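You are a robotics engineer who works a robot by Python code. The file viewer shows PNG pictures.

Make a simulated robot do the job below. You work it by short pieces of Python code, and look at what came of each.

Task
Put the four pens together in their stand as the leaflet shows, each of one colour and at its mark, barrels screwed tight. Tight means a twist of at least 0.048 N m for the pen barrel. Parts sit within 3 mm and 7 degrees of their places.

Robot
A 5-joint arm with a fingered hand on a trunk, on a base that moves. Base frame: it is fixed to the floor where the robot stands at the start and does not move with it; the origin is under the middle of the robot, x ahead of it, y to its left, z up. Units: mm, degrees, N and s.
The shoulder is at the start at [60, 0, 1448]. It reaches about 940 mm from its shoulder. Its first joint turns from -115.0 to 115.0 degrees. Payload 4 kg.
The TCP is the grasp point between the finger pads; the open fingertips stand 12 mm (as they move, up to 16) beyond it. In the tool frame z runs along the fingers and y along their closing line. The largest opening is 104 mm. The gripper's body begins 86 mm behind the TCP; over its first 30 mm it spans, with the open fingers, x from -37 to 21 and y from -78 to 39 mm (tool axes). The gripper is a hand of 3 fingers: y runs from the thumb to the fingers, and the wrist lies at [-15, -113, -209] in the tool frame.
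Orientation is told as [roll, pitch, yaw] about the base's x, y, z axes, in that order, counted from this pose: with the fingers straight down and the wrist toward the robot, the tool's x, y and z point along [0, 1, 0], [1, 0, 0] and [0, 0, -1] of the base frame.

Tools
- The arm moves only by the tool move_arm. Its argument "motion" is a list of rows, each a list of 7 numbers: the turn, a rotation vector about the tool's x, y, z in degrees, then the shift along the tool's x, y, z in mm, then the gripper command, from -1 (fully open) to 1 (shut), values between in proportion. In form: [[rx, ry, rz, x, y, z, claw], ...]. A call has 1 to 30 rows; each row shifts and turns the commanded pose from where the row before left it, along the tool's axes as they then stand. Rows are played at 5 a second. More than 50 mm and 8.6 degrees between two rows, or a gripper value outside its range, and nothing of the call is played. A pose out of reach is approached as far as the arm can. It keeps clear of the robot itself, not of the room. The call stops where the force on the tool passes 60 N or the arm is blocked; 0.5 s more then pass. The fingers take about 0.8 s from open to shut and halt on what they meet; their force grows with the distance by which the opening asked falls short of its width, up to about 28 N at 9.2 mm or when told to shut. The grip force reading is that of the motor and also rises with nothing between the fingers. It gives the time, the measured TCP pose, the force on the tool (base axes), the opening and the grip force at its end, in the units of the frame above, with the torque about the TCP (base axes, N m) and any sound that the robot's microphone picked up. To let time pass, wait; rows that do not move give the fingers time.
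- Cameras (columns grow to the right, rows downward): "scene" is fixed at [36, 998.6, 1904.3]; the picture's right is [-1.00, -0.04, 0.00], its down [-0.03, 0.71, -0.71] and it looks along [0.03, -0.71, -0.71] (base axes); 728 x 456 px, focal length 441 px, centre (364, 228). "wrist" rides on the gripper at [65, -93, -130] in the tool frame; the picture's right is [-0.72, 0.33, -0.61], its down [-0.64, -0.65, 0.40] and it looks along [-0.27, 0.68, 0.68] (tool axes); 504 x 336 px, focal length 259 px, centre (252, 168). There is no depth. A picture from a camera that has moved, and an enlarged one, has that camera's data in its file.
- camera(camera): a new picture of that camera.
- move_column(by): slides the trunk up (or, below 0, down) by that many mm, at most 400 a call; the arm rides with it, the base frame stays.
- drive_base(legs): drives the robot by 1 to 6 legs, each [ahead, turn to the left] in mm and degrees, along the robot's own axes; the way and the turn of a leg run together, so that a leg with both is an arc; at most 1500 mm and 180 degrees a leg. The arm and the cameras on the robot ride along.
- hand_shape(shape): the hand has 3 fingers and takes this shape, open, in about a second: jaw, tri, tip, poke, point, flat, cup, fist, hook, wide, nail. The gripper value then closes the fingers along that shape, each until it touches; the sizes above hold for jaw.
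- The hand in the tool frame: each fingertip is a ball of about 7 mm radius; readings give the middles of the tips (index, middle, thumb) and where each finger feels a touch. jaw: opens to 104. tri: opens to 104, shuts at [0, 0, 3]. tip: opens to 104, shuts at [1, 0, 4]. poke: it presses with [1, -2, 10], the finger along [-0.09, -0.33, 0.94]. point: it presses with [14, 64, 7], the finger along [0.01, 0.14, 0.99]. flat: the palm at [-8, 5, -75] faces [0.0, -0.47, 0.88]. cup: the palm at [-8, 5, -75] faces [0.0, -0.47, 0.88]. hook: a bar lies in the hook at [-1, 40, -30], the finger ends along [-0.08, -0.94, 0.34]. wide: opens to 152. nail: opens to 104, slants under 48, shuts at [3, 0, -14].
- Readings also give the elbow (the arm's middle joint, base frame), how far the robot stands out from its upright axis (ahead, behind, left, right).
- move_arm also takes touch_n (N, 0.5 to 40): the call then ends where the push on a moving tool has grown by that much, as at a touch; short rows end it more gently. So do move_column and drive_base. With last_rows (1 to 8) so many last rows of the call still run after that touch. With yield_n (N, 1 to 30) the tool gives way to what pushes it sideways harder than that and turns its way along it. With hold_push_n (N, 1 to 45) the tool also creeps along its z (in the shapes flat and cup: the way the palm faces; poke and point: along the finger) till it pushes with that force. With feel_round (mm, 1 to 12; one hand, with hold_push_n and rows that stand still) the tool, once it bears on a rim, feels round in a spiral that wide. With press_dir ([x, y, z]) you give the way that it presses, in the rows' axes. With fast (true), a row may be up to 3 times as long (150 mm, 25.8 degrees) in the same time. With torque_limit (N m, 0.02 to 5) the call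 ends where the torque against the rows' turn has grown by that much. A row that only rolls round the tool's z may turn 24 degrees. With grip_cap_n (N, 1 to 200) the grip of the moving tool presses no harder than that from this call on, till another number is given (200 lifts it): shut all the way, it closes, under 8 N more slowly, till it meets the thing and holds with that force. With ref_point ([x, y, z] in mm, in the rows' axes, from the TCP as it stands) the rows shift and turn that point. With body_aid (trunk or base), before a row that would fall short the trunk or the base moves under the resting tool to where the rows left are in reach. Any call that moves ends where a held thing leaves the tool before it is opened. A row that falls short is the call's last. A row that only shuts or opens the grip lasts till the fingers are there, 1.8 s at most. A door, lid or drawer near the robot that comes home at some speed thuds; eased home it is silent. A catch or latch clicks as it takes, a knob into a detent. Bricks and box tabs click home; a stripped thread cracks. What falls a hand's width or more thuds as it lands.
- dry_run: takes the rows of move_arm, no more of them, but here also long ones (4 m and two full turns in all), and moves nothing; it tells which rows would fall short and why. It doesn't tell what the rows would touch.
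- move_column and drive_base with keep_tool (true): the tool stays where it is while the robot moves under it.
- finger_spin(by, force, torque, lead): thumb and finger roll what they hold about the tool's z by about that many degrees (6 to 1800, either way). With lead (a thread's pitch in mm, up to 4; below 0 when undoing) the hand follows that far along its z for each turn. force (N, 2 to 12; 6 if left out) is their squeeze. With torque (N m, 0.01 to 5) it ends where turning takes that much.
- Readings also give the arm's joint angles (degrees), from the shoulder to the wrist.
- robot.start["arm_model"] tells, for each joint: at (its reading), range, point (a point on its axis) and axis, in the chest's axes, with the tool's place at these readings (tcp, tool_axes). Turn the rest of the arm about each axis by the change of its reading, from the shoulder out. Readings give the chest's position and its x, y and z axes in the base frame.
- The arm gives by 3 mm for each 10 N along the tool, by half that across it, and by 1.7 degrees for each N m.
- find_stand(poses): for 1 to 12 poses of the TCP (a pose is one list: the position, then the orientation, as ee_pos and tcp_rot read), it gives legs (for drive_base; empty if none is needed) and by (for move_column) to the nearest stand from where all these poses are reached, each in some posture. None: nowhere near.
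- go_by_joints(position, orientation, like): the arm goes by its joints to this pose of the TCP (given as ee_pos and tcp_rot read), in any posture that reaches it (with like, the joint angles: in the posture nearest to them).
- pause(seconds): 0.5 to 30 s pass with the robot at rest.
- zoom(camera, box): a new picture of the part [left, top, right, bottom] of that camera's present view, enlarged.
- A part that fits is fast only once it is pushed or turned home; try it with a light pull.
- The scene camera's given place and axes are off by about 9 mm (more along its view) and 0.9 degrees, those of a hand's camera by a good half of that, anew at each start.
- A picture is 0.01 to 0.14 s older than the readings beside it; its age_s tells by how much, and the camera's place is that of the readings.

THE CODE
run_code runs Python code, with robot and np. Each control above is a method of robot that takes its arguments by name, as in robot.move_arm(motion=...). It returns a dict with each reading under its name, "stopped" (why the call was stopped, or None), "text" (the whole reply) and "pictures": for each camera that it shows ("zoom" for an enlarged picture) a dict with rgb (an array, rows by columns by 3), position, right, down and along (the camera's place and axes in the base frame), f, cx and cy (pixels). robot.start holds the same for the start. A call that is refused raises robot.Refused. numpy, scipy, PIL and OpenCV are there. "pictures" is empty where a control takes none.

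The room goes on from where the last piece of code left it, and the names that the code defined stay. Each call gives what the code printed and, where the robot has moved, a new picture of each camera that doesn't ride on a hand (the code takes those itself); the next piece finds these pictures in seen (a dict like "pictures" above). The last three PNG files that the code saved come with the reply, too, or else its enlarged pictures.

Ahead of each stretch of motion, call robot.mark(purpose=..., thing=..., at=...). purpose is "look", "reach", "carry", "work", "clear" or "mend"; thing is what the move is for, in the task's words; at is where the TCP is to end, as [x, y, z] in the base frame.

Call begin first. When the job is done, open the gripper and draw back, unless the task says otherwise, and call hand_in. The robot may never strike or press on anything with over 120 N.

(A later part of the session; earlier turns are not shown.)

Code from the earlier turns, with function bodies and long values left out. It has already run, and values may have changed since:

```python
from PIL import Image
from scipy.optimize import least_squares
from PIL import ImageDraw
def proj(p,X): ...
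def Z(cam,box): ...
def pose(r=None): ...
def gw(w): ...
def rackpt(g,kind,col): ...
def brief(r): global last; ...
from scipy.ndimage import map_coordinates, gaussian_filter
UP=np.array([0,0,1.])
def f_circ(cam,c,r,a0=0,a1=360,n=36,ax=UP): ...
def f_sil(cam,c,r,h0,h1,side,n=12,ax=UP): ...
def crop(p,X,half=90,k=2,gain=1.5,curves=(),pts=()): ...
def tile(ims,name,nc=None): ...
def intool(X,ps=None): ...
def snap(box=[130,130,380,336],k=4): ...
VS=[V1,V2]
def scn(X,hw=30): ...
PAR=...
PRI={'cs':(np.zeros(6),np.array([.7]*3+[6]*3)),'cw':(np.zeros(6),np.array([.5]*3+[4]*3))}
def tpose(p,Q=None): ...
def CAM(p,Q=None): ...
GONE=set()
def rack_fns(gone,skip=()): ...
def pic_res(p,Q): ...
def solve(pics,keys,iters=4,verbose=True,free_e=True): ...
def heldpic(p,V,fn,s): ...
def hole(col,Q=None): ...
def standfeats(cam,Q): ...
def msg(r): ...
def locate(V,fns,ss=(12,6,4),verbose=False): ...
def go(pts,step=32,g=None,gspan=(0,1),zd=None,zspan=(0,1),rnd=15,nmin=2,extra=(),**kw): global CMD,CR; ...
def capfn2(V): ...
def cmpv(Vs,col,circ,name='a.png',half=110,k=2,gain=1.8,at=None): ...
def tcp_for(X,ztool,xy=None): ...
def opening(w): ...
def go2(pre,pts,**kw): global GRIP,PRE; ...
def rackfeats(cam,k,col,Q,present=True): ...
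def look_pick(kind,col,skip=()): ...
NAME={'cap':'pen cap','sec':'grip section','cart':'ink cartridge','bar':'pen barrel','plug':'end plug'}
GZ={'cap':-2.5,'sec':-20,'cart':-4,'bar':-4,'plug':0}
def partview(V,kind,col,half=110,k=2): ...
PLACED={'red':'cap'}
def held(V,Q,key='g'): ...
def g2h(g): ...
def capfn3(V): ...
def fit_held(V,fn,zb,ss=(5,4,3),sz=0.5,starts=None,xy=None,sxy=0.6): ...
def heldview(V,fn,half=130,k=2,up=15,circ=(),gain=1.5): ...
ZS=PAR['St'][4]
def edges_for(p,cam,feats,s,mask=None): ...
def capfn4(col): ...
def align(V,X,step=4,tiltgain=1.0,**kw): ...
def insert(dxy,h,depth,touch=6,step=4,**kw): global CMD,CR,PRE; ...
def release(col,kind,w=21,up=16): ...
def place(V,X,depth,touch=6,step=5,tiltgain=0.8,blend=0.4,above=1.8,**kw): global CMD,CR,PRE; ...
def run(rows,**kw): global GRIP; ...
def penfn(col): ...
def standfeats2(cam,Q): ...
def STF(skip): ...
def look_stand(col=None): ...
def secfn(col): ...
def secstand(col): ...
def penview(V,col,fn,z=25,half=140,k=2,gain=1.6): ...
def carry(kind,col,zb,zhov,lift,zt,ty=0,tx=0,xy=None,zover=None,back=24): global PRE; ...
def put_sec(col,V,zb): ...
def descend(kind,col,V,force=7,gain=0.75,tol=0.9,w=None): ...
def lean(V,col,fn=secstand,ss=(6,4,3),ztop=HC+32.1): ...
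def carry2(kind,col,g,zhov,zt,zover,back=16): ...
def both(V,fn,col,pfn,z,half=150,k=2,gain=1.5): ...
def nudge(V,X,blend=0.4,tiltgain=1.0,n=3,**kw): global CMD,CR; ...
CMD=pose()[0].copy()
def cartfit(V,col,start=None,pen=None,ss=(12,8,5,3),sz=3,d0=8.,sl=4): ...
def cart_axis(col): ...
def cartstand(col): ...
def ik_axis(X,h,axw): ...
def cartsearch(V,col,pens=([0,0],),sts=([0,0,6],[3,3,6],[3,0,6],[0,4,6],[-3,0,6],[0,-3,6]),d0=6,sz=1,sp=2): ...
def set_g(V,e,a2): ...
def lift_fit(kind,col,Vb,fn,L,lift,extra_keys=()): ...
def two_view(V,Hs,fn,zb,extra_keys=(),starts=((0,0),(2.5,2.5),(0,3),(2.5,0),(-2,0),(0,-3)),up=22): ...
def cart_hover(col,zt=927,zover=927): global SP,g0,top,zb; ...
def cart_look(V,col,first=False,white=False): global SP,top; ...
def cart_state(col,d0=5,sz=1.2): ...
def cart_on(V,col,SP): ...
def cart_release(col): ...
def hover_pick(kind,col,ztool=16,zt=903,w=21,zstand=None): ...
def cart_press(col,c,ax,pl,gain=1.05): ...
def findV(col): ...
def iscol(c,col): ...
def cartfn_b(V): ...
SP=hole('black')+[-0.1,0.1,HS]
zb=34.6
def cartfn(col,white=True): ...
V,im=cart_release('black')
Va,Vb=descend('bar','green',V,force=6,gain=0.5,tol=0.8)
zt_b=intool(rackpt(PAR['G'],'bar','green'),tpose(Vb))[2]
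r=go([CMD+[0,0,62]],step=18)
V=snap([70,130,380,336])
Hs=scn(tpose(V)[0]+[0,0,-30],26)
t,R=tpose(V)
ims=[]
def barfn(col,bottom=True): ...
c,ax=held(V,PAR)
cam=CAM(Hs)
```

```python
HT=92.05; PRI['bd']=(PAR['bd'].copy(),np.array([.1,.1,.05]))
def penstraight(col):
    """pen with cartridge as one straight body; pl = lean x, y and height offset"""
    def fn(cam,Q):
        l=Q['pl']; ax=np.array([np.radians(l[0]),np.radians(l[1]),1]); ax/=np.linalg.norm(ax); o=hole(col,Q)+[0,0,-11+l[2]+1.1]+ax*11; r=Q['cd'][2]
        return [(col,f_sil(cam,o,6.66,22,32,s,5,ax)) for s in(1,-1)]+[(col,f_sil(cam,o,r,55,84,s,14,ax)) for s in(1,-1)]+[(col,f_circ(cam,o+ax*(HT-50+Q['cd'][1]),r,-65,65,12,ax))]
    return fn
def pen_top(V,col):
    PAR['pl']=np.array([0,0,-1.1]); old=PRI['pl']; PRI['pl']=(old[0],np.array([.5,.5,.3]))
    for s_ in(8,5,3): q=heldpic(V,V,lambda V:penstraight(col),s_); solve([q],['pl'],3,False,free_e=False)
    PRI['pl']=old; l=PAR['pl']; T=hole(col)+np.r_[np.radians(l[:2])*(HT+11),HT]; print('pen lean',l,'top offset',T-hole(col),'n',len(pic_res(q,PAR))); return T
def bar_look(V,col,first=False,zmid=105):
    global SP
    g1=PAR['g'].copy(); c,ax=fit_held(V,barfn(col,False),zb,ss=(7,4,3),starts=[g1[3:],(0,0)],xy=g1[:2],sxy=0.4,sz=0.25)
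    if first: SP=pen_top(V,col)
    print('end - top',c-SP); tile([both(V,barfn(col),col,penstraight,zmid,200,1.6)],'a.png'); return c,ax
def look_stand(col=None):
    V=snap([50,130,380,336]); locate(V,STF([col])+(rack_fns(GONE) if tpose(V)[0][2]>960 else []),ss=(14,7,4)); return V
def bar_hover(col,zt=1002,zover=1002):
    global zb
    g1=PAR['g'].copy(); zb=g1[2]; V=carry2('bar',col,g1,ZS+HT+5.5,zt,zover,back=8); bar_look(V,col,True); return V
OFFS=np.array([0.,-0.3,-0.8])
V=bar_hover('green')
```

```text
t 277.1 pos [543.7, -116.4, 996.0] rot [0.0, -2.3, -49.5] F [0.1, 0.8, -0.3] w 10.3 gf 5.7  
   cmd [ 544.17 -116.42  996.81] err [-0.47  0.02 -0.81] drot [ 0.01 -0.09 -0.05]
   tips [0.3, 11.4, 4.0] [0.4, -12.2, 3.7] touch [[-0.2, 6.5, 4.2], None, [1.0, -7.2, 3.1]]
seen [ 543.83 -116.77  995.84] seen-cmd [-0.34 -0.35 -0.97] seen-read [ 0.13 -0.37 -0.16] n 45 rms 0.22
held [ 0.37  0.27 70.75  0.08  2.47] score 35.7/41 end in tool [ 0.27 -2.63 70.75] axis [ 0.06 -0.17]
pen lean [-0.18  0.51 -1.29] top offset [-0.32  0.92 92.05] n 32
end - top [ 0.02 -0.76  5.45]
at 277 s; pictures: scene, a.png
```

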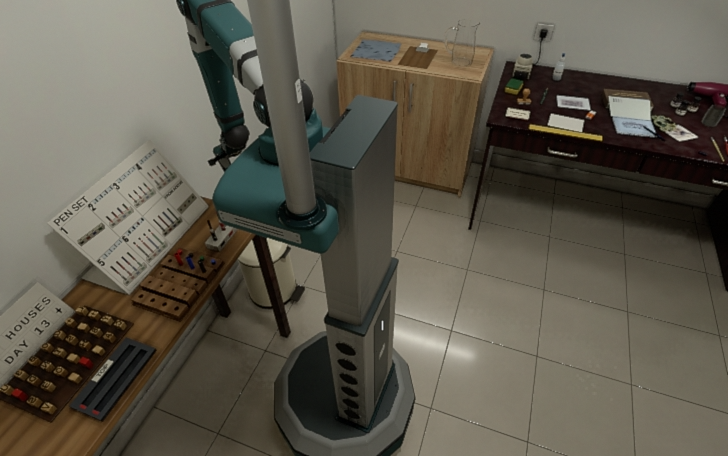

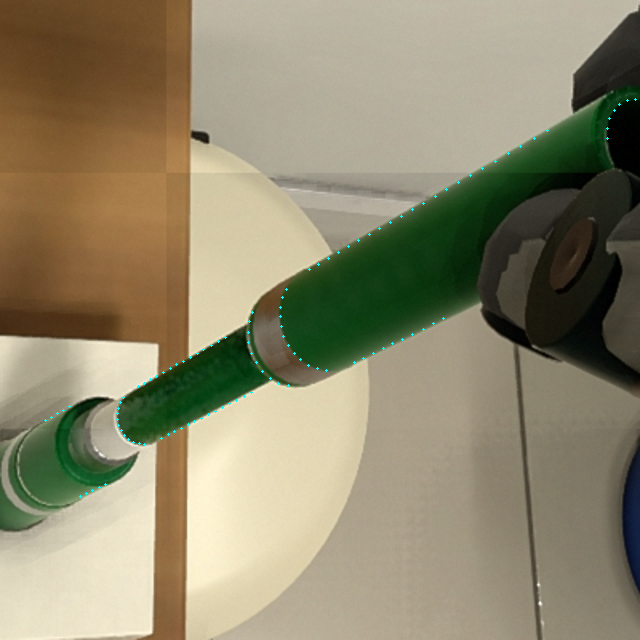

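```python
def bar_state(col,name='a.png',sz=0.5):
    V=look_stand(col); g1=PAR['g'].copy()
    c,ax=fit_held(V,barfn(col,False),g1[2],ss=(8,5,3),starts=[g1[3:],(0,0)],xy=g1[:2],sxy=0.5,sz=sz); d=c-hole(col); print('end',d,'gap to shoulder %.1f'%(d[2]-34.4))
    PAR['pl']=np.r_[np.degrees(d[:2]/(d[2]+21.6)),-1.1]; cam=CAM(V)
    tile([crop(V,proj(cam,hole(col)+[0,0,70]),200,1.6,1.5,curves=[proj(cam,F[0]) for _,F in barfn(col)(V)(cam,PAR)]+[proj(cam,f_circ(cam,hole(col)+[d[0],d[1],34.4],6.6,-80,80,14)[0])])],name); return V,c,ax
def bar_on(V,col,SP):
    robot.mark(purpose='carry',thing=f'{col} pen barrel',at=(hole(col)+[0,0,41+zb]).tolist())
    r=place(V,SP,HT-34.4+1,touch=2,step=5,tiltgain=1.0,blend=0.35,above=2.2); return bar_state(col)
SP=hole('green')+[-0.15,0.3,HT]
V,c,ax=bar_on(V,'green',SP)
```

```text
t 281.5 pos [545.3, -117.5, 937.0] rot [0.0, -2.2, -49.3] F [0.6, -0.1, 1.8] w 10.3 gf 5.5 STOP stopped in row 19: the force on the tool changed by as much as was asked; the commanded pose now lies on the row's line, as far along as the tool got
   cmd [ 544.12 -116.09  937.  ] err [ 1.18 -1.41  0.  ] drot [-0.08  0.27  0.25]
   tips [0.3, 11.4, 4.0] [0.4, -12.2, 3.7] touch [[-0.6, 6.1, 3.6], None, [1.2, -6.4, 3.4]] []
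seen [ 544.66 -116.46  936.38] seen-cmd [ 0.54 -0.37 -0.62] seen-read [-0.64  1.04 -0.62] n 50 rms 0.34
held [ 0.36  0.52 70.39  0.15  2.5 ] score 39.0/42 end in tool [ 0.18 -2.4  70.39] axis [ 0.13 -0.14]
end [ 0.6   0.24 38.41] gap to shoulder 4.0
at 282 s; pictures: scene, a.png
```

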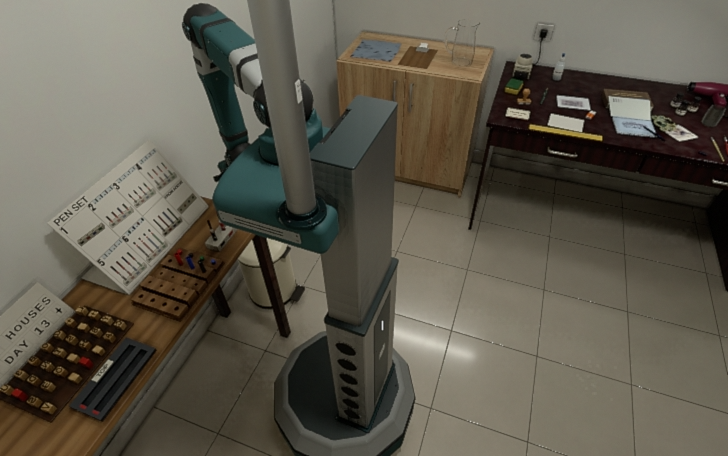

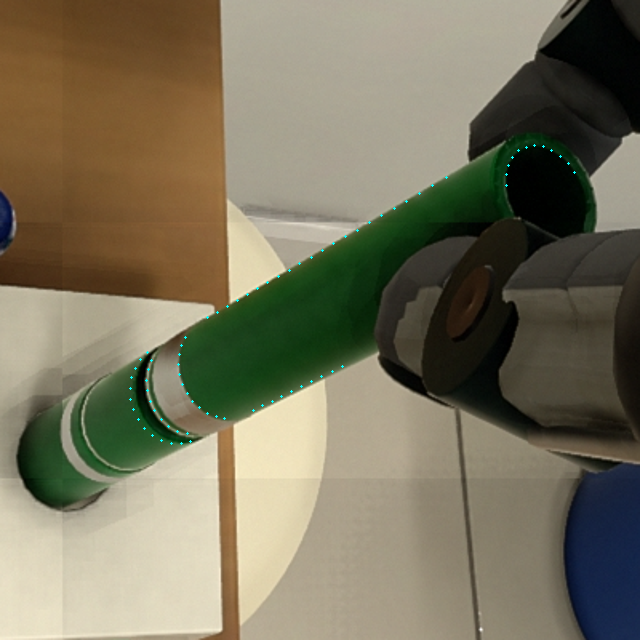

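```python
robot.mark(purpose='work',thing='green pen barrel',at=(CMD-[0,0,4]).tolist())
r=brief(robot.finger_spin(by=360,force=6,torque=0.04,lead=1.5)); msg(r)
def barstand(col):
    def fn(cam,Q):
        l=Q['pl']; ax=np.array([np.radians(l[0]),np.radians(l[1]),1]); ax/=np.linalg.norm(ax); o=hole(col,Q)+[0,0,-11+l[2]+1.1]+ax*11; L,w,r=Q['bd']; c=o+ax*(34.4+Q['gap'][0])
        return [(col,f_sil(cam,o,6.66,22,32,s,5,ax)) for s in(1,-1)]+[('any',f_circ(cam,o+ax*Q['bz'][0],6.9,-50,50,8,ax)),(col,f_sil(cam,c,r,w+2,L-8,-1,20,ax)),(col,f_sil(cam,c,r,w+2,32,1,8,ax)),(col,f_circ(cam,c+ax*w,r,-60,60,12,ax)),('in',f_circ(cam,c+ax*L,Q['bar'][1],-175,-30,12,ax))]
    return fn
PAR['bz']=np.array([15.8])
def bar_fit(col,V=None,gaps=(0,2,4),name='a.png'):
    V=V or look_stand(col); best=None; old=PRI['pl']; PRI['pl']=(old[0],np.array([2,2,.3])); PRI['gap']=(np.array([2.]),np.array([4.]))
    for g_ in gaps:
      for l in([0,0],[1,1],[-1,-1]):
        PAR['pl']=np.r_[l,-1.1]; PAR['gap']=np.array([float(g_)])
        for s_ in(9,5,3): q=heldpic(V,V,lambda V:barstand(col),s_); solve([q],['pl','gap'],2,False,free_e=False)
        sc=np.exp(-pic_res(q,PAR)**2/2).sum()
        if best is None or sc>best[0]: best=(sc,PAR['pl'].copy(),PAR['gap'].copy())
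    PRI['pl']=old; PAR['pl'],PAR['gap']=best[1:]; l=PAR['pl']; T=hole(col)+np.r_[np.radians(l[:2])*(109.7+11),109.7+PAR['gap'][0]]
    print('score %.0f lean'%best[0],l,'gap',PAR['gap'],'top in tool',intool(T,tpose(V)))
    cam=CAM(V); tile([penview(V,col,barstand,68,200,1.3,1.5),crop(V,proj(cam,hole(col)+[0,0,28]),65,4,1.7)],name); return V,T
V,T=bar_fit('green')
```

```text
t 298.2 pos [544.0, -115.5, 934.1] rot [0.1, -2.1, -49.3] F [0.1, 0.6, 0.4] w 18.3 gf 0.1  
    torque: [-0.01, 0.0, 0.0] | fingertips: [[6.0, 15.0, 4.4], [-8.4, -2.9, -51.4], [-6.4, -16.2, 2.6]] | fingers rolled: 361.0 | strokes: 8
seen [ 544.95 -116.67  934.63] seen-cmd [ 0.83 -0.58 -2.37] seen-read [ 0.95 -1.17  0.53] n 52 rms 0.30
score 36 lean [-0.16 -0.77 -0.66] gap [2.83] top in tool [-1.64  1.11 -5.4 ]
at 298 s; pictures: scene, a.png
```

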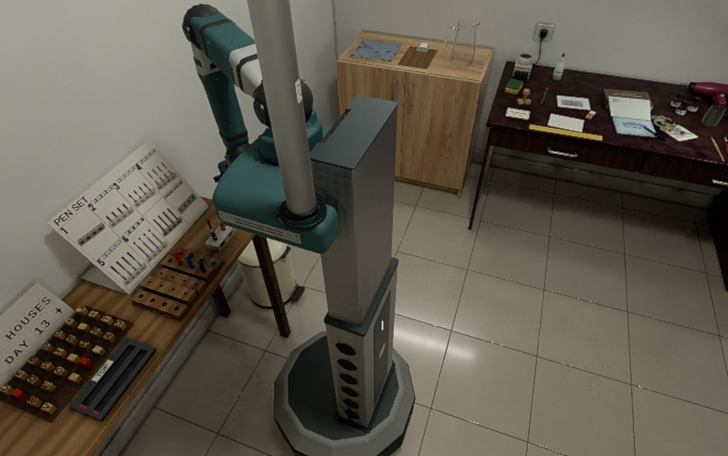

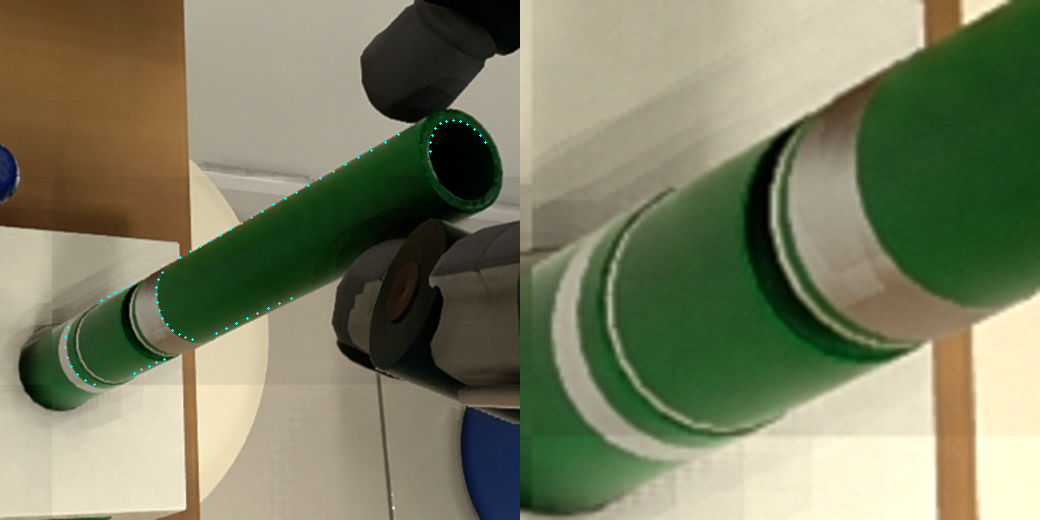

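```python
def strip(V,col,lean_=(0,0),z0=10,z1=55,k=16):
    cam=CAM(V); zs=np.arange(z0,z1,1/k); rows=[]
    for a in np.linspace(-60,60,90):
        X=np.array([f_circ(cam,hole(col)+np.r_[np.radians(lean_)*(z+11),z],6.65,a,a+1,1)[0][0] for z in(z0,z1)]); XX=X[0]+(zs-z0)[:,None]/(z1-z0)*(X[1]-X[0]); uv=proj(cam,XX)
        rows.append(np.stack([map_coordinates(V['rgb'][...,c].astype(float),[uv[:,1]-.5,uv[:,0]-.5],order=1) for c in range(3)],-1))
    A_=np.array(rows); im=Image.fromarray(np.clip(A_*1.7,0,255).astype(np.uint8)); d=ImageDraw.Draw(im)
    for z in range(z0,z1): d.line([(z-z0)*k,0,(z-z0)*k,10 if z%5==0 else 4],fill=(255,255,0))
    pr=A_[30:60].mean(0); red=np.minimum(pr[:,0],pr[:,1]) if col!='red' else pr[:,1]; g=gaussian_filter(red,3,order=1)
    def pk(a,b,s): m=(zs>a)&(zs<b); return zs[m][np.argmax(s*g[m])]
    capband=pk(14.5,18.5,-1); barband=pk(41,51,-1); print('cap band top %.2f barrel band top %.2f diff %.2f'%(capband,barband,barband-capband)); return im
ims=[strip(VS[-2],'green'),strip(VS[-1],'green')]; tile(ims,'a.png',1)
```

```text
cap band top 16.12 barrel band top 47.62 diff 31.50
cap band top 16.81 barrel band top 48.44 diff 31.62
at 298 s; pictures: a.png
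```

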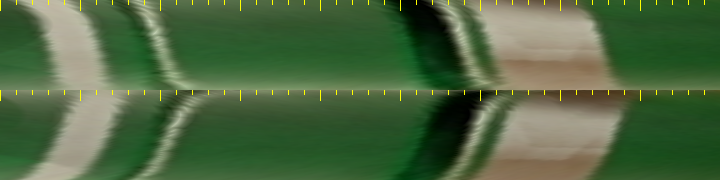

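```python
CMD=CMD-[0,0,1.5]
def hizoom(col,z,half=42):
    V0=VS[-1]; cam=CAM(V0); uv=proj(cam,hole(col)+[0,0,z]); k=V0['f']/258.6; u=(uv[0]-V0['cx'])/k+252; v=(uv[1]-V0['cy'])/k+168
    return Z('wrist',[u-half*.5,v-half/3,u+half*.5,v+half/3])['rgb']
zA=hizoom('green',20,50)
r=brief(robot.finger_spin(by=400,force=6,torque=0.04,lead=4)); msg(r); CMD=CMD-[0,0,4.4]
V,T=bar_fit('green'); zB=hizoom('green',20,50)
tile([strip(V,'green')],'c.png'); tile([Image.fromarray(np.clip(z*1.6,0,255).astype(np.uint8)) for z in(zA,zB)],'b.png')
```

```text
t 316.9 pos [545.3, -115.8, 930.0] rot [0.0, -2.1, -49.3] F [0.4, 0.4, 0.9] w 17.1 gf 0.0  
    mean force: [-0.17, -0.01, -0.02] | torque: [0.0, 0.0, 0.03] | fingertips: [[5.4, 15.6, 4.1], [-8.4, -2.9, -51.4], [-6.5, -13.5, 3.2]] | fingers rolled: 404.0 | strokes: 8
seen [ 545.03 -116.89  930.1 ] seen-cmd [ 0.91 -0.8  -1.  ] seen-read [-0.27 -1.09  0.1 ] n 53 rms 0.37
score 27 lean [-0.38 -0.8  -0.84] gap [3.09] top in tool [ -1.94   0.83 -10.21]
cap band top 16.88 barrel band top 48.50 diff 31.62
at 317 s; pictures: scene, a.png, c.png, b.png
```

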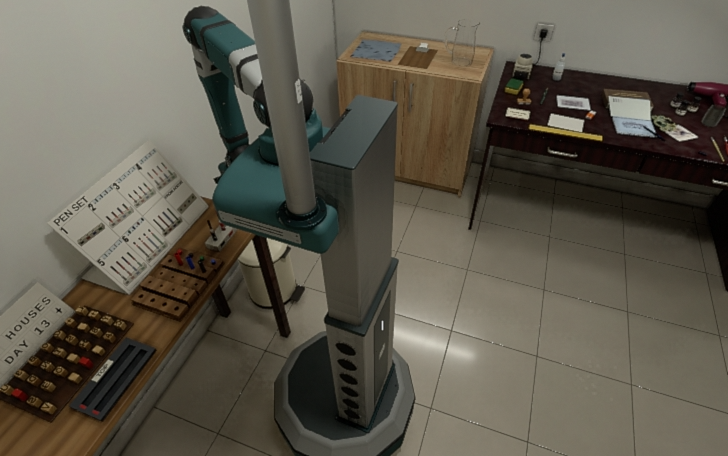

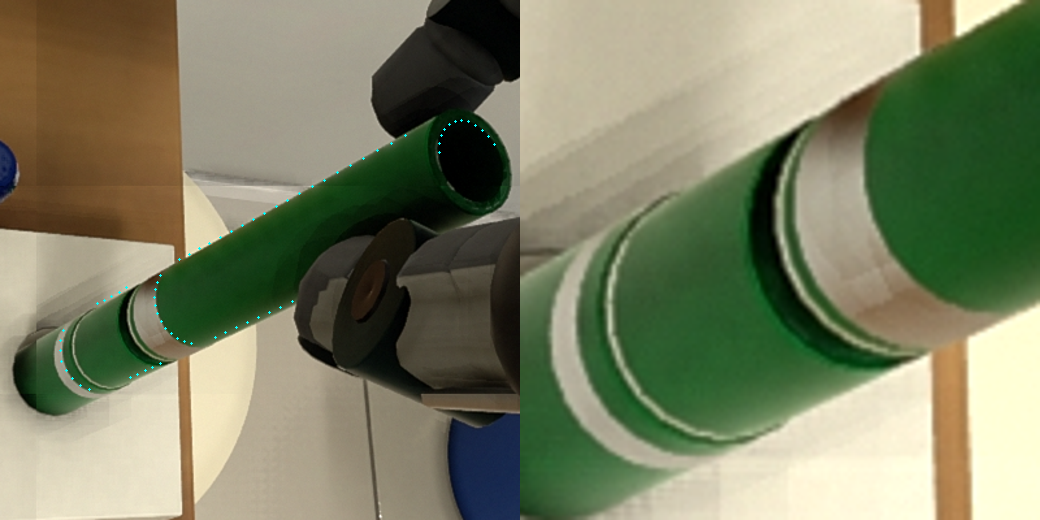

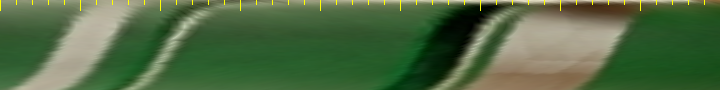

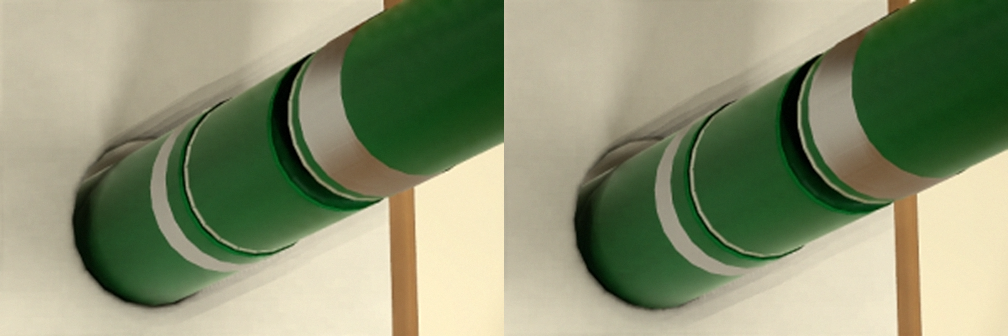

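```python
def up(a,s=2,g=1.6): return Image.fromarray(np.clip(a*float(g),0,255).astype(np.uint8)).resize((int(a.shape[1]*s),int(a.shape[0]*s)),Image.BICUBIC)
def hz(X,half):
    V0=VS[-1]; cam=CAM(V0); uv=proj(cam,X); k=V0['f']/258.6; u=(uv[0]-V0['cx'])/k+252; v=(uv[1]-V0['cy'])/k+168
    z=Z('wrist',[u-half*1.5,v-half,u+half*1.5,v+half]); c=dict(cam); c.update(f=z['f'],cx=z['cx'],cy=z['cy'],rgb=z['rgb']); return c
zc=hz(hole('green')+[0,0,14],11); zb_=hz(hole('green')+[0,0,40],11); zt_=hz(T,14)
print(zc['f'])
tile([up(z['rgb'],1.2,g) for z,g in((zc,1.6),(zb_,1.6),(zt_,3.5))],'a.png',2)
```

```text
3950.3
at 317 s; pictures: a.png
```

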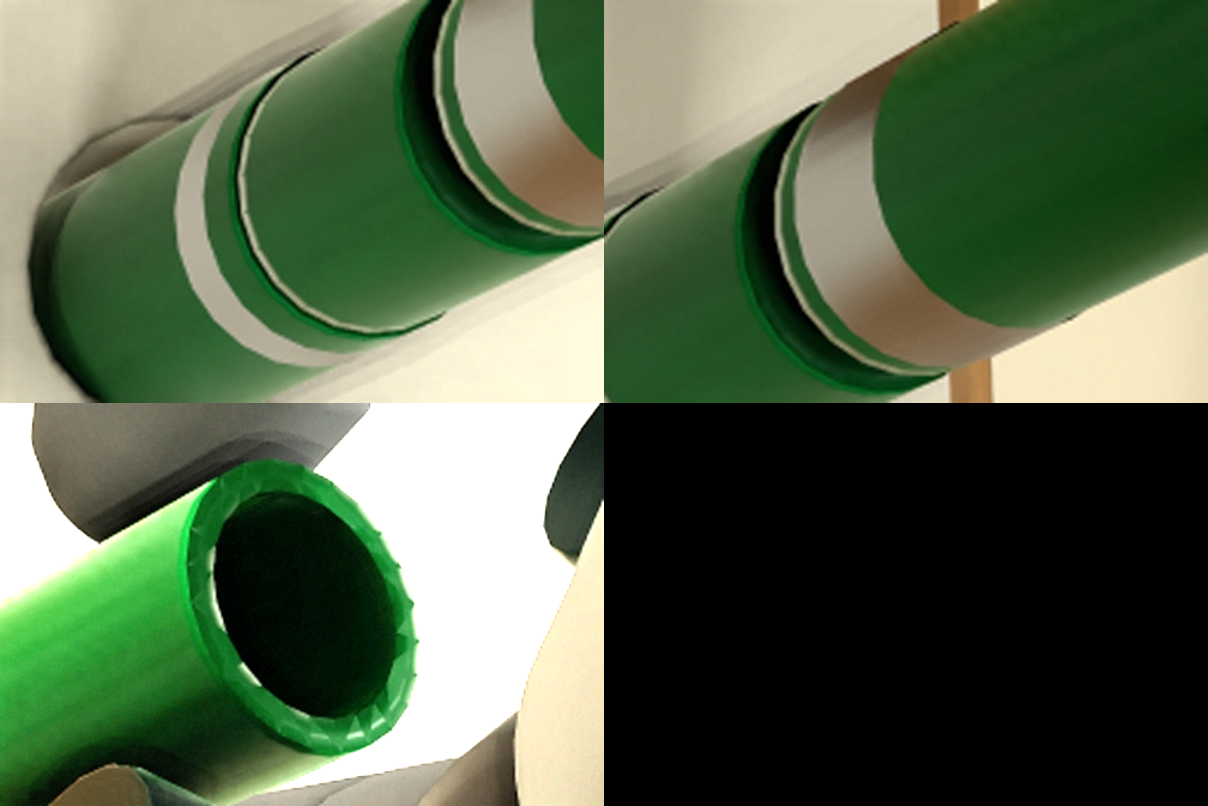

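```python
def rebuild(V0,rgb,X,half):
    cam=CAM(V0); uv=proj(cam,X); k=V0['f']/258.6; u=(uv[0]-V0['cx'])/k+252; v=(uv[1]-V0['cy'])/k+168; s=504/half
    c=dict(cam); c.update(f=258.6*s,cx=(252-u)*s+252,cy=(168-v)*s+168,rgb=rgb); return c
def ring_phase(p,col,z,r,sign,Ns=(16,18,20,24,28,32),amax=70,dz=2.0):
    cam=p; c=hole(col)+[-0.3,-0.7,0]; d=cam['position']-c; b=np.degrees(np.arctan2(d[1],d[0])); A_=np.arange(-amax,amax,0.5)+b
    zs=np.arange(z-dz,z+dz,0.03); ch=p['rgb'][...,1 if col=='red' else 0].astype(float); ch=gaussian_filter(ch,0.8)
    X=c+np.stack([r*np.cos(np.radians(A_))[:,None]+0*zs,r*np.sin(np.radians(A_))[:,None]+0*zs,zs+0*A_[:,None]],-1); uv=proj(cam,X)
    I=map_coordinates(ch,[uv[...,1]-.5,uv[...,0]-.5],order=3)
    g=gaussian_filter(I,(0,3),order=(0,1))*sign if sign else gaussian_filter(I,(0,3))-gaussian_filter(I,(0,25))
    i=g.argmax(1); k=np.arange(len(A_)); i=np.clip(i,1,len(zs)-2); e=zs[i]+0.03*0.5*(g[k,i-1]-g[k,i+1])/(g[k,i-1]-2*g[k,i]+g[k,i+1]-1e-9)
    a=np.radians(A_-b); M=np.stack([a**n for n in range(6)],1); w=np.ones(len(a))
    for _ in range(4): co=np.linalg.lstsq(M*w[:,None],e*w,rcond=None)[0]; rs=e-M@co; w=1/np.sqrt(1+(rs/0.1)**2)
    rs=np.clip(rs,-.15,.15); out=[]
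    for N in Ns:
        F=(rs*np.exp(-1j*N*np.radians(A_))).mean()*2; out.append((N,abs(F),(-np.angle(-F)/N*57.3)%(360/N)))
    return out
pA=rebuild(VS[-2],zA,hole('green')+[0,0,20],50); pB=rebuild(VS[-1],zB,hole('green')+[0,0,20],50)
for nm,p in(('A',pA),('B',pB),('B hi',zc)):
    for lab,z,r_,s in(('cap band top',16.2,6.9,-1),('cap band low',12.8,6.9,1),('section ring',19.8,6.6,0),('barrel band top',47.8,6.6,-1)):
        if nm=='B hi' and z>40: p=zb_
        o=ring_phase(p,'green',z,r_,s); b=max(o,key=lambda x:x[1]); print(nm,lab,'best N %d amp %.3f phase %.1f'%b,'| N20 %.3f %.1f'%o[2][1:],'| N24 %.3f %.1f'%o[3][1:])
```

```text
A cap band top best N 24 amp 0.043 phase 12.7 | N20 0.014 10.7 | N24 0.043 12.7
A cap band low best N 24 amp 0.044 phase 13.9 | N20 0.026 6.5 | N24 0.044 13.9
A section ring best N 24 amp 0.043 phase 12.1 | N20 0.024 5.4 | N24 0.043 12.1
A barrel band top best N 16 amp 0.022 phase 5.2 | N20 0.021 14.5 | N24 0.020 5.9
B cap band top best N 24 amp 0.047 phase 1.5 | N20 0.038 11.8 | N24 0.047 1.5
B cap band low best N 20 amp 0.042 phase 13.0 | N20 0.042 13.0 | N24 0.039 1.4
B section ring best N 20 amp 0.035 phase 11.7 | N20 0.035 11.7 | N24 0.034 0.5
B barrel band top best N 24 amp 0.035 phase 9.4 | N20 0.012 9.1 | N24 0.035 9.4
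B hi cap band top best N 20 amp 0.044 phase 11.6 | N20 0.044 11.6 | N24 0.034 1.7
B hi cap band low best N 24 amp 0.041 phase 1.3 | N20 0.037 13.2 | N24 0.041 1.3
B hi section ring best N 24 amp 0.038 phase 15.0 | N20 0.030 11.8 | N24 0.038 15.0
B hi barrel band top best N 24 amp 0.042 phase 9.2 | N20 0.021 7.2 | N24 0.042 9.2
at 317 s; pictures: none, as the robot has not moved
```

```python
def ring_phase2(p,col,z,r,sign,c0,amax=68,dz=2.0):
    c=np.r_[c0,ZS]; d=p['position']-c; b=np.degrees(np.arctan2(d[1],d[0])); A_=np.arange(-amax,amax,0.5)+b
    zs=np.arange(z-dz,z+dz,0.03); ch=gaussian_filter(p['rgb'][...,1 if col=='red' else 0].astype(float),0.8); k=np.arange(len(A_)); a=np.radians(A_-b); side=np.array([-np.sin(np.radians(b)),np.cos(np.radians(b)),0]); slope=(p['position'][2]-ZS-z)/np.hypot(*d[:2])
    for it in range(3):
        X=c+np.stack([r*np.cos(np.radians(A_))[:,None]+0*zs,r*np.sin(np.radians(A_))[:,None]+0*zs,zs+0*A_[:,None]],-1); uv=proj(p,X)
        I=map_coordinates(ch,[uv[...,1]-.5,uv[...,0]-.5],order=3)
        g=gaussian_filter(I,(0,3),order=(0,1))*sign if sign else gaussian_filter(I,(0,3))-gaussian_filter(I,(0,25))
        i=np.clip(g.argmax(1),1,len(zs)-2); e=zs[i]+0.03*0.5*(g[k,i-1]-g[k,i+1])/(g[k,i-1]-2*g[k,i]+g[k,i+1]-1e-9)
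        m=np.abs(a)<0.9; co=least_squares(lambda x:(e-x[0]-x[1]*np.tan(a))[m],[np.median(e),0],loss='soft_l1',f_scale=.1).x
        if it<2: c=c-side*co[1]/slope; zs=np.arange(co[0]-1.2,co[0]+1.2,0.03)
    M=np.stack([a**n for n in range(6)],1); w=np.ones(len(a))
    for _ in range(4): cc=np.linalg.lstsq(M*w[:,None],e*w,rcond=None)[0]; rs=e-M@cc; w=1/np.sqrt(1+(rs/0.1)**2)
    F=(np.clip(rs,-.15,.15)*np.exp(-24j*np.radians(A_))).mean()*2
    return co[0],abs(F),(-np.angle(-F)/24*57.3)%15,co[1]
def phases(col,zbar=None):
    z1_=hz(hole(col)+[0,0,14],11); out=[]
    for lab,z,r_,s in(('cap',16.3,6.9,-1),('cap2',12.9,6.9,1),('sec',19.9,6.6,0)): out.append((lab,)+ring_phase2(z1_,col,z,r_,s,hole(col)[:2]))
    z2_=hz(hole(col)+[0,0,42],11)
    if zbar: out.append(('bar',)+ring_phase2(z2_,col,zbar,6.6,-1,hole(col)[:2]))
    print(' | '.join('%s z%.2f a%.3f ph %.1f (%.2f)'%o for o in out)); return z1_,z2_
p0=phases('green',48); t0_=hz(T,14)
r=brief(robot.finger_spin(by=22,force=6)); msg(r)
V,T=bar_fit('green',gaps=(3,)); p1=phases('green',48); t1_=hz(T,14)
tile([up(z['rgb'],1.0,g) for z,g in((p0[0],1.6),(t0_,3),(p1[0],1.6),(t1_,3))],'a.png',2)
```

```text
cap z17.08 a0.032 ph 12.0 (0.01) | cap2 z14.04 a0.045 ph 11.4 (0.01) | sec z20.45 a0.052 ph 10.0 (0.00) | bar z48.15 a0.021 ph 4.2 (0.00)
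t 322.1 pos [545.3, -115.8, 930.0] rot [0.0, -2.1, -49.3] F [0.6, 0.8, 0.4] w 20.3 gf 0.1  
    mean force: [0.22, 0.18, 0.03] | torque: [0.0, 0.01, 0.01] | fingertips: [[5.5, 15.1, 4.4], [-9.2, -3.0, -50.0], [-3.7, -16.2, 2.9]] | fingers rolled: 21.0 | strokes: 1
seen [ 545.1  -116.86  930.12] seen-cmd [ 0.98 -0.77 -0.98] seen-read [-0.2  -1.06  0.12] n 47 rms 0.37
score 39 lean [ 0.1   0.57 -1.46] gap [6.6] top in tool [  0.63  -0.6  -13.75]
cap z17.83 a0.045 ph 7.2 (-0.00) | cap2 z14.80 a0.055 ph 7.8 (-0.01) | sec z21.17 a0.051 ph 6.0 (0.00) | bar z48.76 a0.034 ph 14.4 (-0.00)
at 322 s; pictures: scene, a.png
```

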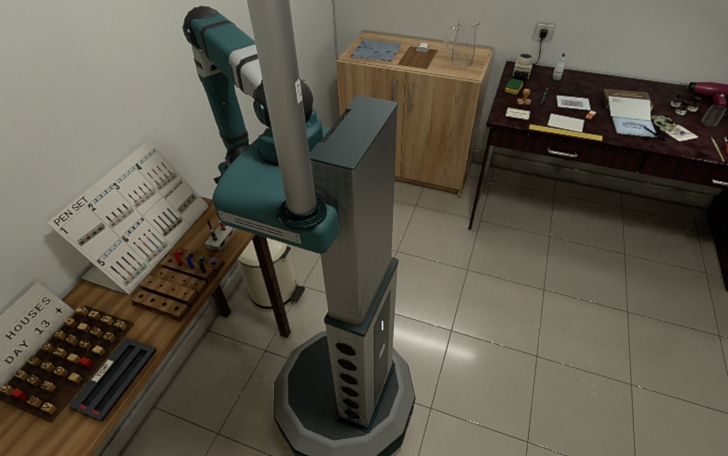

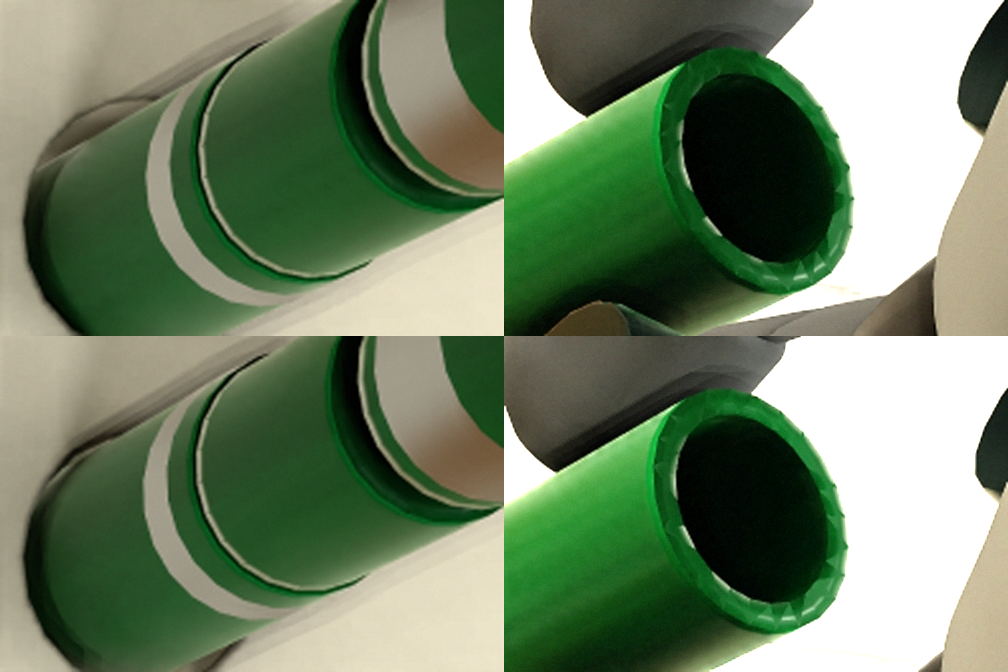

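```python
PLACED['green']='bar'; GRIP=gw(20); OFFS=np.array([0.3,-0.5,-1.])
robot.mark(purpose='clear',thing='green pen barrel',at=(CMD+[0,0,30]).tolist())
r=go([CMD+[0,0,30]],step=14,zd=-UP); msg(r)
X=hole('black')+[0,0,HT]; pt=tcp_for(X,17,[0.3,-0.8])
robot.mark(purpose='mend',thing='black pen cap',at=(pt-[0,0,6]).tolist())
r=go([pt-OFFS+[-3,-9,14],pt-OFFS],step=28,g=1,gspan=(0.1,0.8),rnd=12,grip_cap_n=8); msg(r)
V=look_stand(); print('top in tool',intool(X,tpose(V))); phases('black'); 
cam=CAM(V); tile([crop(V,proj(cam,X),150,2,2,curves=[proj(cam,f_circ(cam,X,3.3)[0])])],'a.png')
```

```text
t 323.1 pos [543.4, -115.3, 961.1] rot [0.1, -0.1, -49.6] F [-0.3, 0.2, -0.3] w 18.8 gf 0.1  
   cmd [ 544.12 -116.09  961.1 ] err [-0.72  0.79  0.  ] drot [ 0.1  -0.1  -0.16]
    torque: [0.02, 0.0, 0.02] | fingertips: [[-0.8, 17.0, 3.8], [-8.9, -4.0, -47.2], [-0.3, -18.1, 2.8]]
t 325.1 pos [590.4, 26.2, 937.7] rot [0.0, -0.1, -30.6] F [0.0, 0.3, -0.3] w 0.2 gf 7.9  
   cmd [591.33  25.66 937.59] err [-0.93  0.54  0.11] drot [ 0.   -0.1   0.29]
    torque: [-0.01, 0.02, -0.01] | fingertips: [[2.4, 4.3, 3.4], [-9.2, -4.5, -48.8], [0.1, -5.2, 2.5]]
seen [591.18  25.76 937.8 ] seen-cmd [-0.15  0.09  0.21] seen-read [ 0.78 -0.44  0.1 ] n 125 rms 0.30
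top in tool [ 0.01 -0.21 18.21]
cap z16.22 a0.047 ph 12.5 (0.00) | cap2 z13.18 a0.051 ph 12.6 (-0.00) | sec z19.61 a0.054 ph 9.6 (0.00)
at 325 s; pictures: scene, a.png
```

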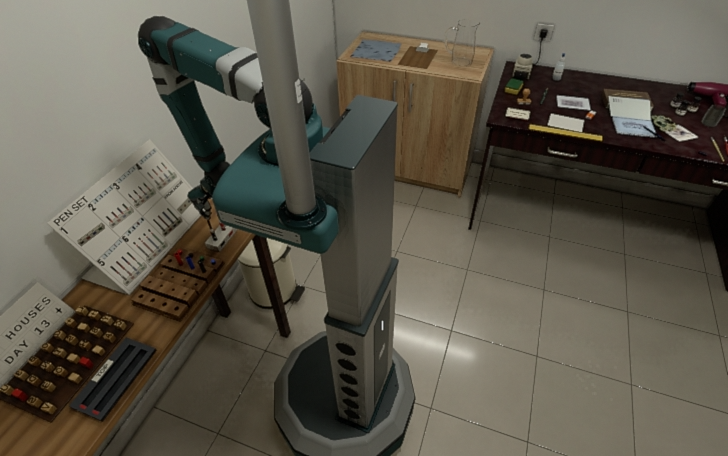

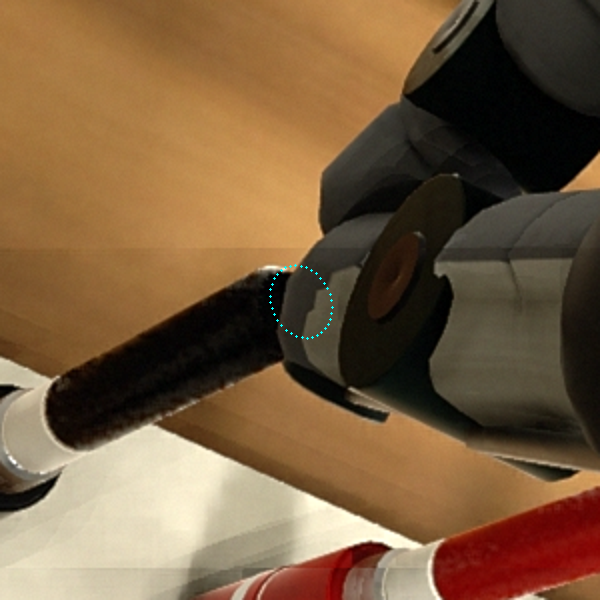

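```python
r=go([CMD+[0.3,0.3,-14]],step=3,touch_n=4); msg(r)
r=run([[0,0,0,0,0,0,1]]*10,hold_push_n=28); msg(r)
V=look_stand(); print('top in tool',intool(X,tpose(V))); phases('black')
cam=CAM(V); tile([crop(V,proj(cam,X-[0,0,30]),200,1.5,2,curves=[proj(cam,f_circ(cam,X,3.3)[0])])],'a.png')
```

```text
t 326.9 pos [591.7, 25.4, 928.9] rot [0.0, -0.1, -30.6] F [-0.6, 1.3, 2.8] w 0.2 gf 7.7 STOP stopped in row 7: the force on the tool changed by as much as was asked; the commanded pose now lies on the row's line, as far along as the tool got
   cmd [591.52  25.85 928.91] err [ 0.18 -0.45 -0.01] drot [-0.   -0.1   0.23]
    torque: [0.01, 0.0, 0.02] | fingertips: [[2.4, 4.3, 3.4], [-8.7, -2.4, -57.7], [0.1, -5.2, 2.5]] | stopped in row 7: the force on the tool changed by as much as was asked; the commanded pose now lies on the row's line, as far along as the tool got
t 329.1 pos [592.4, 24.8, 924.6] rot [0.0, -0.5, -30.8] F [0.3, 0.5, 27.4] w 0.2 gf 5.0  
    mean force: [-0.03, -0.14, 23.32] | torque: [0.04, 0.01, -0.02] | fingertips: [[3.5, -0.5, 1.3], [-8.9, -3.0, -54.2], [-2.0, -7.4, 3.8]] | touch: [[1.8, -2.5, 6.4], -, [0.2, -4.0, 5.9]]
seen [592.06  24.58 924.13] seen-cmd [ 0.54 -1.27 -4.78] seen-read [-0.34 -0.22 -0.47] n 115 rms 0.35
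top in tool [ 0.57 -1.52  4.52]
cap z14.79 a0.040 ph 13.6 (0.00) | cap2 z11.81 a0.041 ph 13.4 (-0.00) | sec z18.08 a0.045 ph 10.3 (0.00)
at 329 s; pictures: scene, a.png
```

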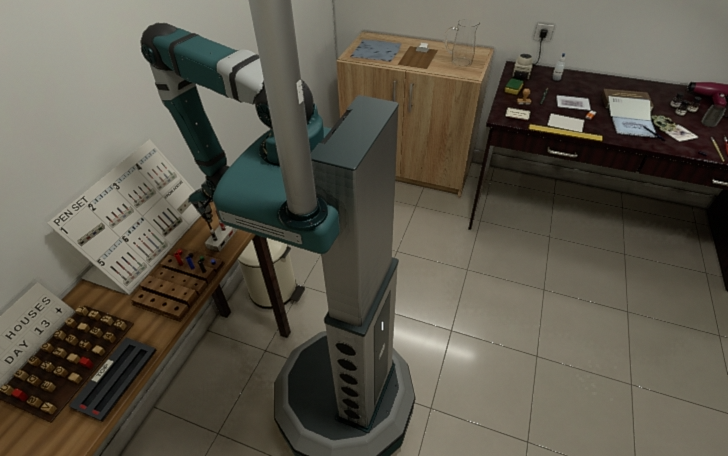

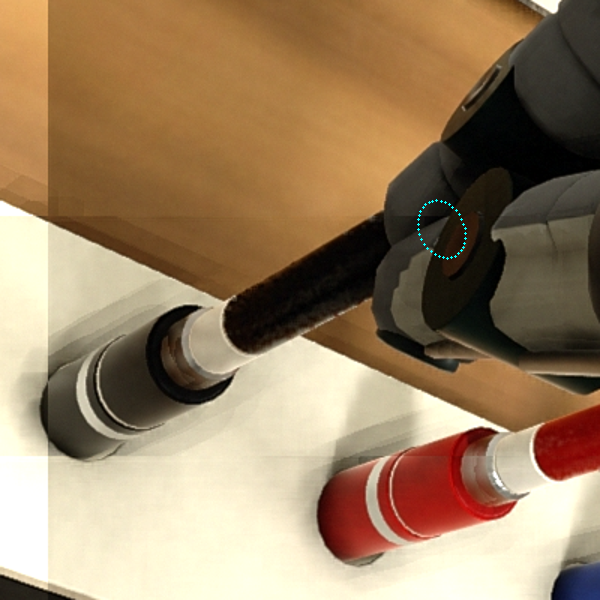

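```python
robot.mark(purpose='clear',thing='black pen cap',at=(CMD+[0,0,8]).tolist())
r=run([[0,0,0,0,0,-z,1] for z in(4,8,8,5)]); msg(r)
CMD=np.r_[CMD[:2],pose()[0][2]]
V=look_stand(); phases('black'); phases('red')
```

```text
t 330.4 pos [592.4, 25.7, 940.6] rot [-0.1, -0.1, -30.7] F [-0.4, 0.6, 0.2] w 0.2 gf 7.9  
    torque: [0.0, -0.03, -0.03] | fingertips: [[2.0, 2.3, 3.8], [-9.1, -4.1, -49.4], [-2.1, -5.9, 2.8]]
seen [592.33  25.15 938.96] seen-cmd [ 0.81 -0.7  -1.64] seen-read [-0.07 -0.55 -1.64] n 119 rms 0.34
cap z16.06 a0.035 ph 14.3 (0.00) | cap2 z13.02 a0.045 ph 13.9 (-0.00) | sec z19.45 a0.056 ph 10.8 (0.00)
cap z16.68 a0.036 ph 2.2 (0.00) | cap2 z13.64 a0.035 ph 2.4 (0.00) | sec z20.01 a0.039 ph 3.5 (0.00)
at 337 s; pictures: scene, 1737_zoom.png, 1738_zoom.png, 1739_zoom.png
```

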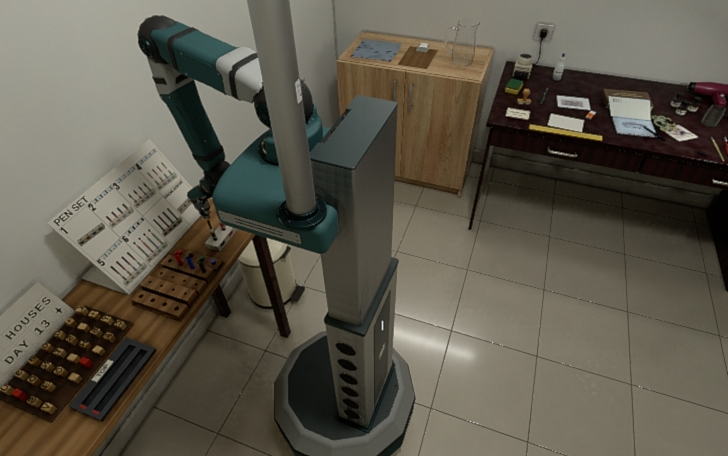

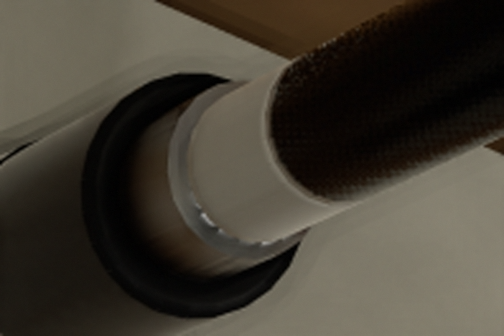

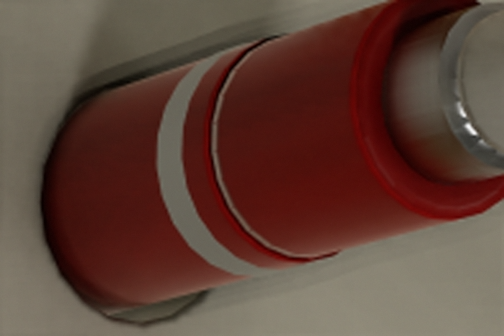

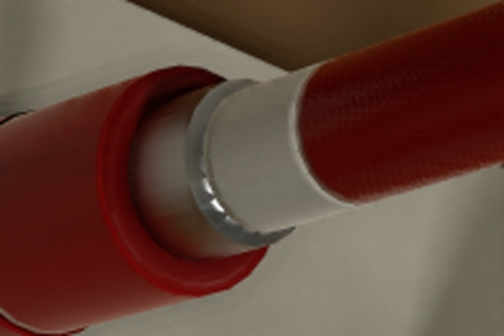

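```python
HT=90.8
PIN=np.array([-0.6,-0.2]); OFFR=np.array([0.4,-0.3,-1.5])
def look_pick(kind,col,skip=()):
    V=snap([70,130,380,336]); locate(V,rack_fns(GONE,skip)+([standfeats] if kind in('bar','plug') else []),ss=(14,7,4)); X=rackpt(PAR['G'],kind,col); print('part top in tool',intool(X,tpose(V))); return V
V=hover_pick('bar','blue',ztool=15,w=21,zt=910)
Va,Vb=descend('bar','blue',V,force=6,gain=0.5,tol=0.8)
def lift_fit(kind,col,Vb,fn,L,lift,up=22):
    zt_=intool(rackpt(PAR['G'],kind,col),tpose(Vb))[2]
    robot.mark(purpose='carry',thing=f'{col} {NAME[kind]}',at=(hole(col)+[0,0,110]).tolist())
    r=go([CMD+[0,0,lift]],step=18); GONE.add((kind,col)); print(r['fingertips'],r.get('touch'))
    V=snap([70,130,380,336]); locate(V,rack_fns(GONE)+[standfeats],ss=(14,7,4))
    tp=np.array(r['fingertips']); y0=(tp[0,1]+tp[2,1])/2*0.5+0.4
    fit_held(V,fn,zt_+L,ss=(10,6,3),starts=[(0,0),(0,2.5),(2,2),(-2,0),(0,-2)],xy=[intool(rackpt(PAR['G'],kind,col),tpose(Vb))[0],y0],sxy=0.6,sz=0.35)
    tile([heldview(V,fn,up=up,half=170,k=1.5)],'a.png'); return V
V=lift_fit('bar','blue',Vb,barfn('blue',False),75.3,62,up=38)
```

```text
t 339.2 pos [628.3, 151.5, 893.3] rot [0.0, 0.0, -12.4] F [-0.3, -0.8, -0.4] w 19.2 gf 0.1  
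   cmd [629.08 150.06 895.64] err [-0.78  1.44 -2.34] drot [-0.   -0.   -0.05]
seen [627.62 150.35 894.56] seen-cmd [-1.46  0.29 -1.07] seen-read [-0.68 -1.15  1.26] n 177 rms 0.44
part top in tool [-0.84  1.76 15.42]
t 340.5 pos [629.8, 149.0, 875.1] rot [0.0, 0.0, -12.4] F [-0.2, 0.1, 1.0] w 19.5 gf 0.1  
   cmd [630.01 149.76 875.21] err [-0.21 -0.76 -0.11] drot [-0.   -0.   -0.03]
seen [629.75 149.35 874.43] seen-cmd [-0.26 -0.41 -0.79] seen-read [-0.05  0.35 -0.67] n 163 rms 0.43
part top in tool [-0.24 -0.56 -4.71]
t 341.8 pos [629.9, 149.2, 875.4] rot [0.0, 0.0, -12.4] F [0.2, -0.3, -0.4] w 9.5 gf 6.1  
   tips [1.9, 10.3, 4.6] [-0.1, -13.2, 2.6] touch [[0.6, 5.5, 4.0], None, [1.0, -8.4, 3.4]]
seen [629.92 149.47 874.68] seen-cmd [-0.09 -0.29 -0.54] seen-read [ 0.02  0.27 -0.72] n 162 rms 0.49
part top in tool [-0.4  -0.7  -4.46]
t 343.2 pos [631.6, 150.8, 937.7] rot [0.0, -0.1, -12.4] F [-0.3, -0.2, 0.0] w 8.9 gf 5.7  
   cmd [630.01 149.76 937.21] err [1.59 1.04 0.49] drot [-0.   -0.1  -0.03]
[[1.9, 10.3, 4.6], [-8.9, -2.0, -58.6], [-0.1, -13.2, 2.6]] [[0.3, 4.5, 3.4], None, [0.7, -7.5, 2.9]]
seen [631.07 149.45 937.37] seen-cmd [ 1.06 -0.31  0.16] seen-read [-0.53 -1.35 -0.33] n 258 rms 0.35
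held [-0.16 -0.54 70.74 -0.15  0.36] score 30.0/39 end in tool [ 0.03 -0.96 70.74] axis [ 0.3  -0.41]
at 343 s; pictures: scene, a.png
```

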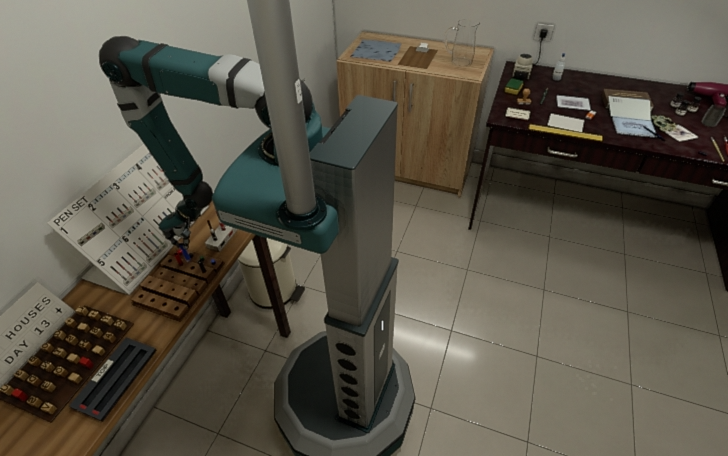

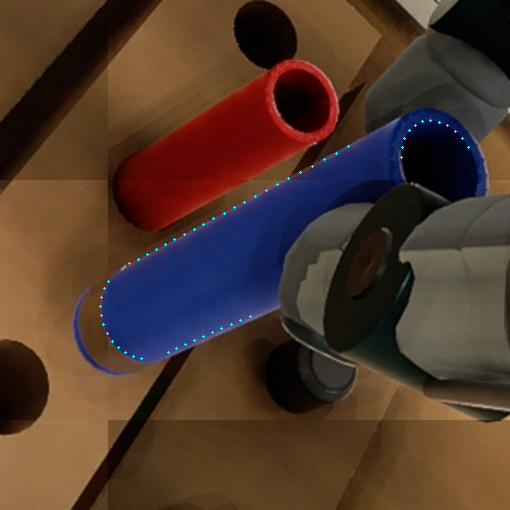

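```python
import inspect
V=bar_hover('blue'); print(SP-hole('blue'))
```

```text
t 346.2 pos [560.1, -68.6, 994.7] rot [-0.2, -0.5, -43.5] F [0.1, 0.2, -0.6] w 8.9 gf 5.7  
   cmd [560.29 -68.99 995.58] err [-0.19  0.39 -0.88] drot [-0.04 -0.14  0.04]
   tips [1.9, 10.3, 4.6] [-0.1, -13.2, 2.6] touch [[0.0, 5.3, 4.3], None, [1.6, -6.7, 3.5]]
seen [559.15 -68.8  994.52] seen-cmd [-1.14  0.19 -1.06] seen-read [-0.95 -0.2  -0.18] n 74 rms 0.25
held [-0.2  -0.48 70.71  0.11  0.76] score 24.7/26 end in tool [-0.33 -1.37 70.71] axis [0.18 0.09]
pen lean [-0.03 -0.32 -1.18] top offset [-0.05 -0.56 90.8 ] n 35
end - top [-1.57  1.07  5.46]
[-0.05 -0.56 90.8 ]
at 346 s; pictures: scene, a.png
```

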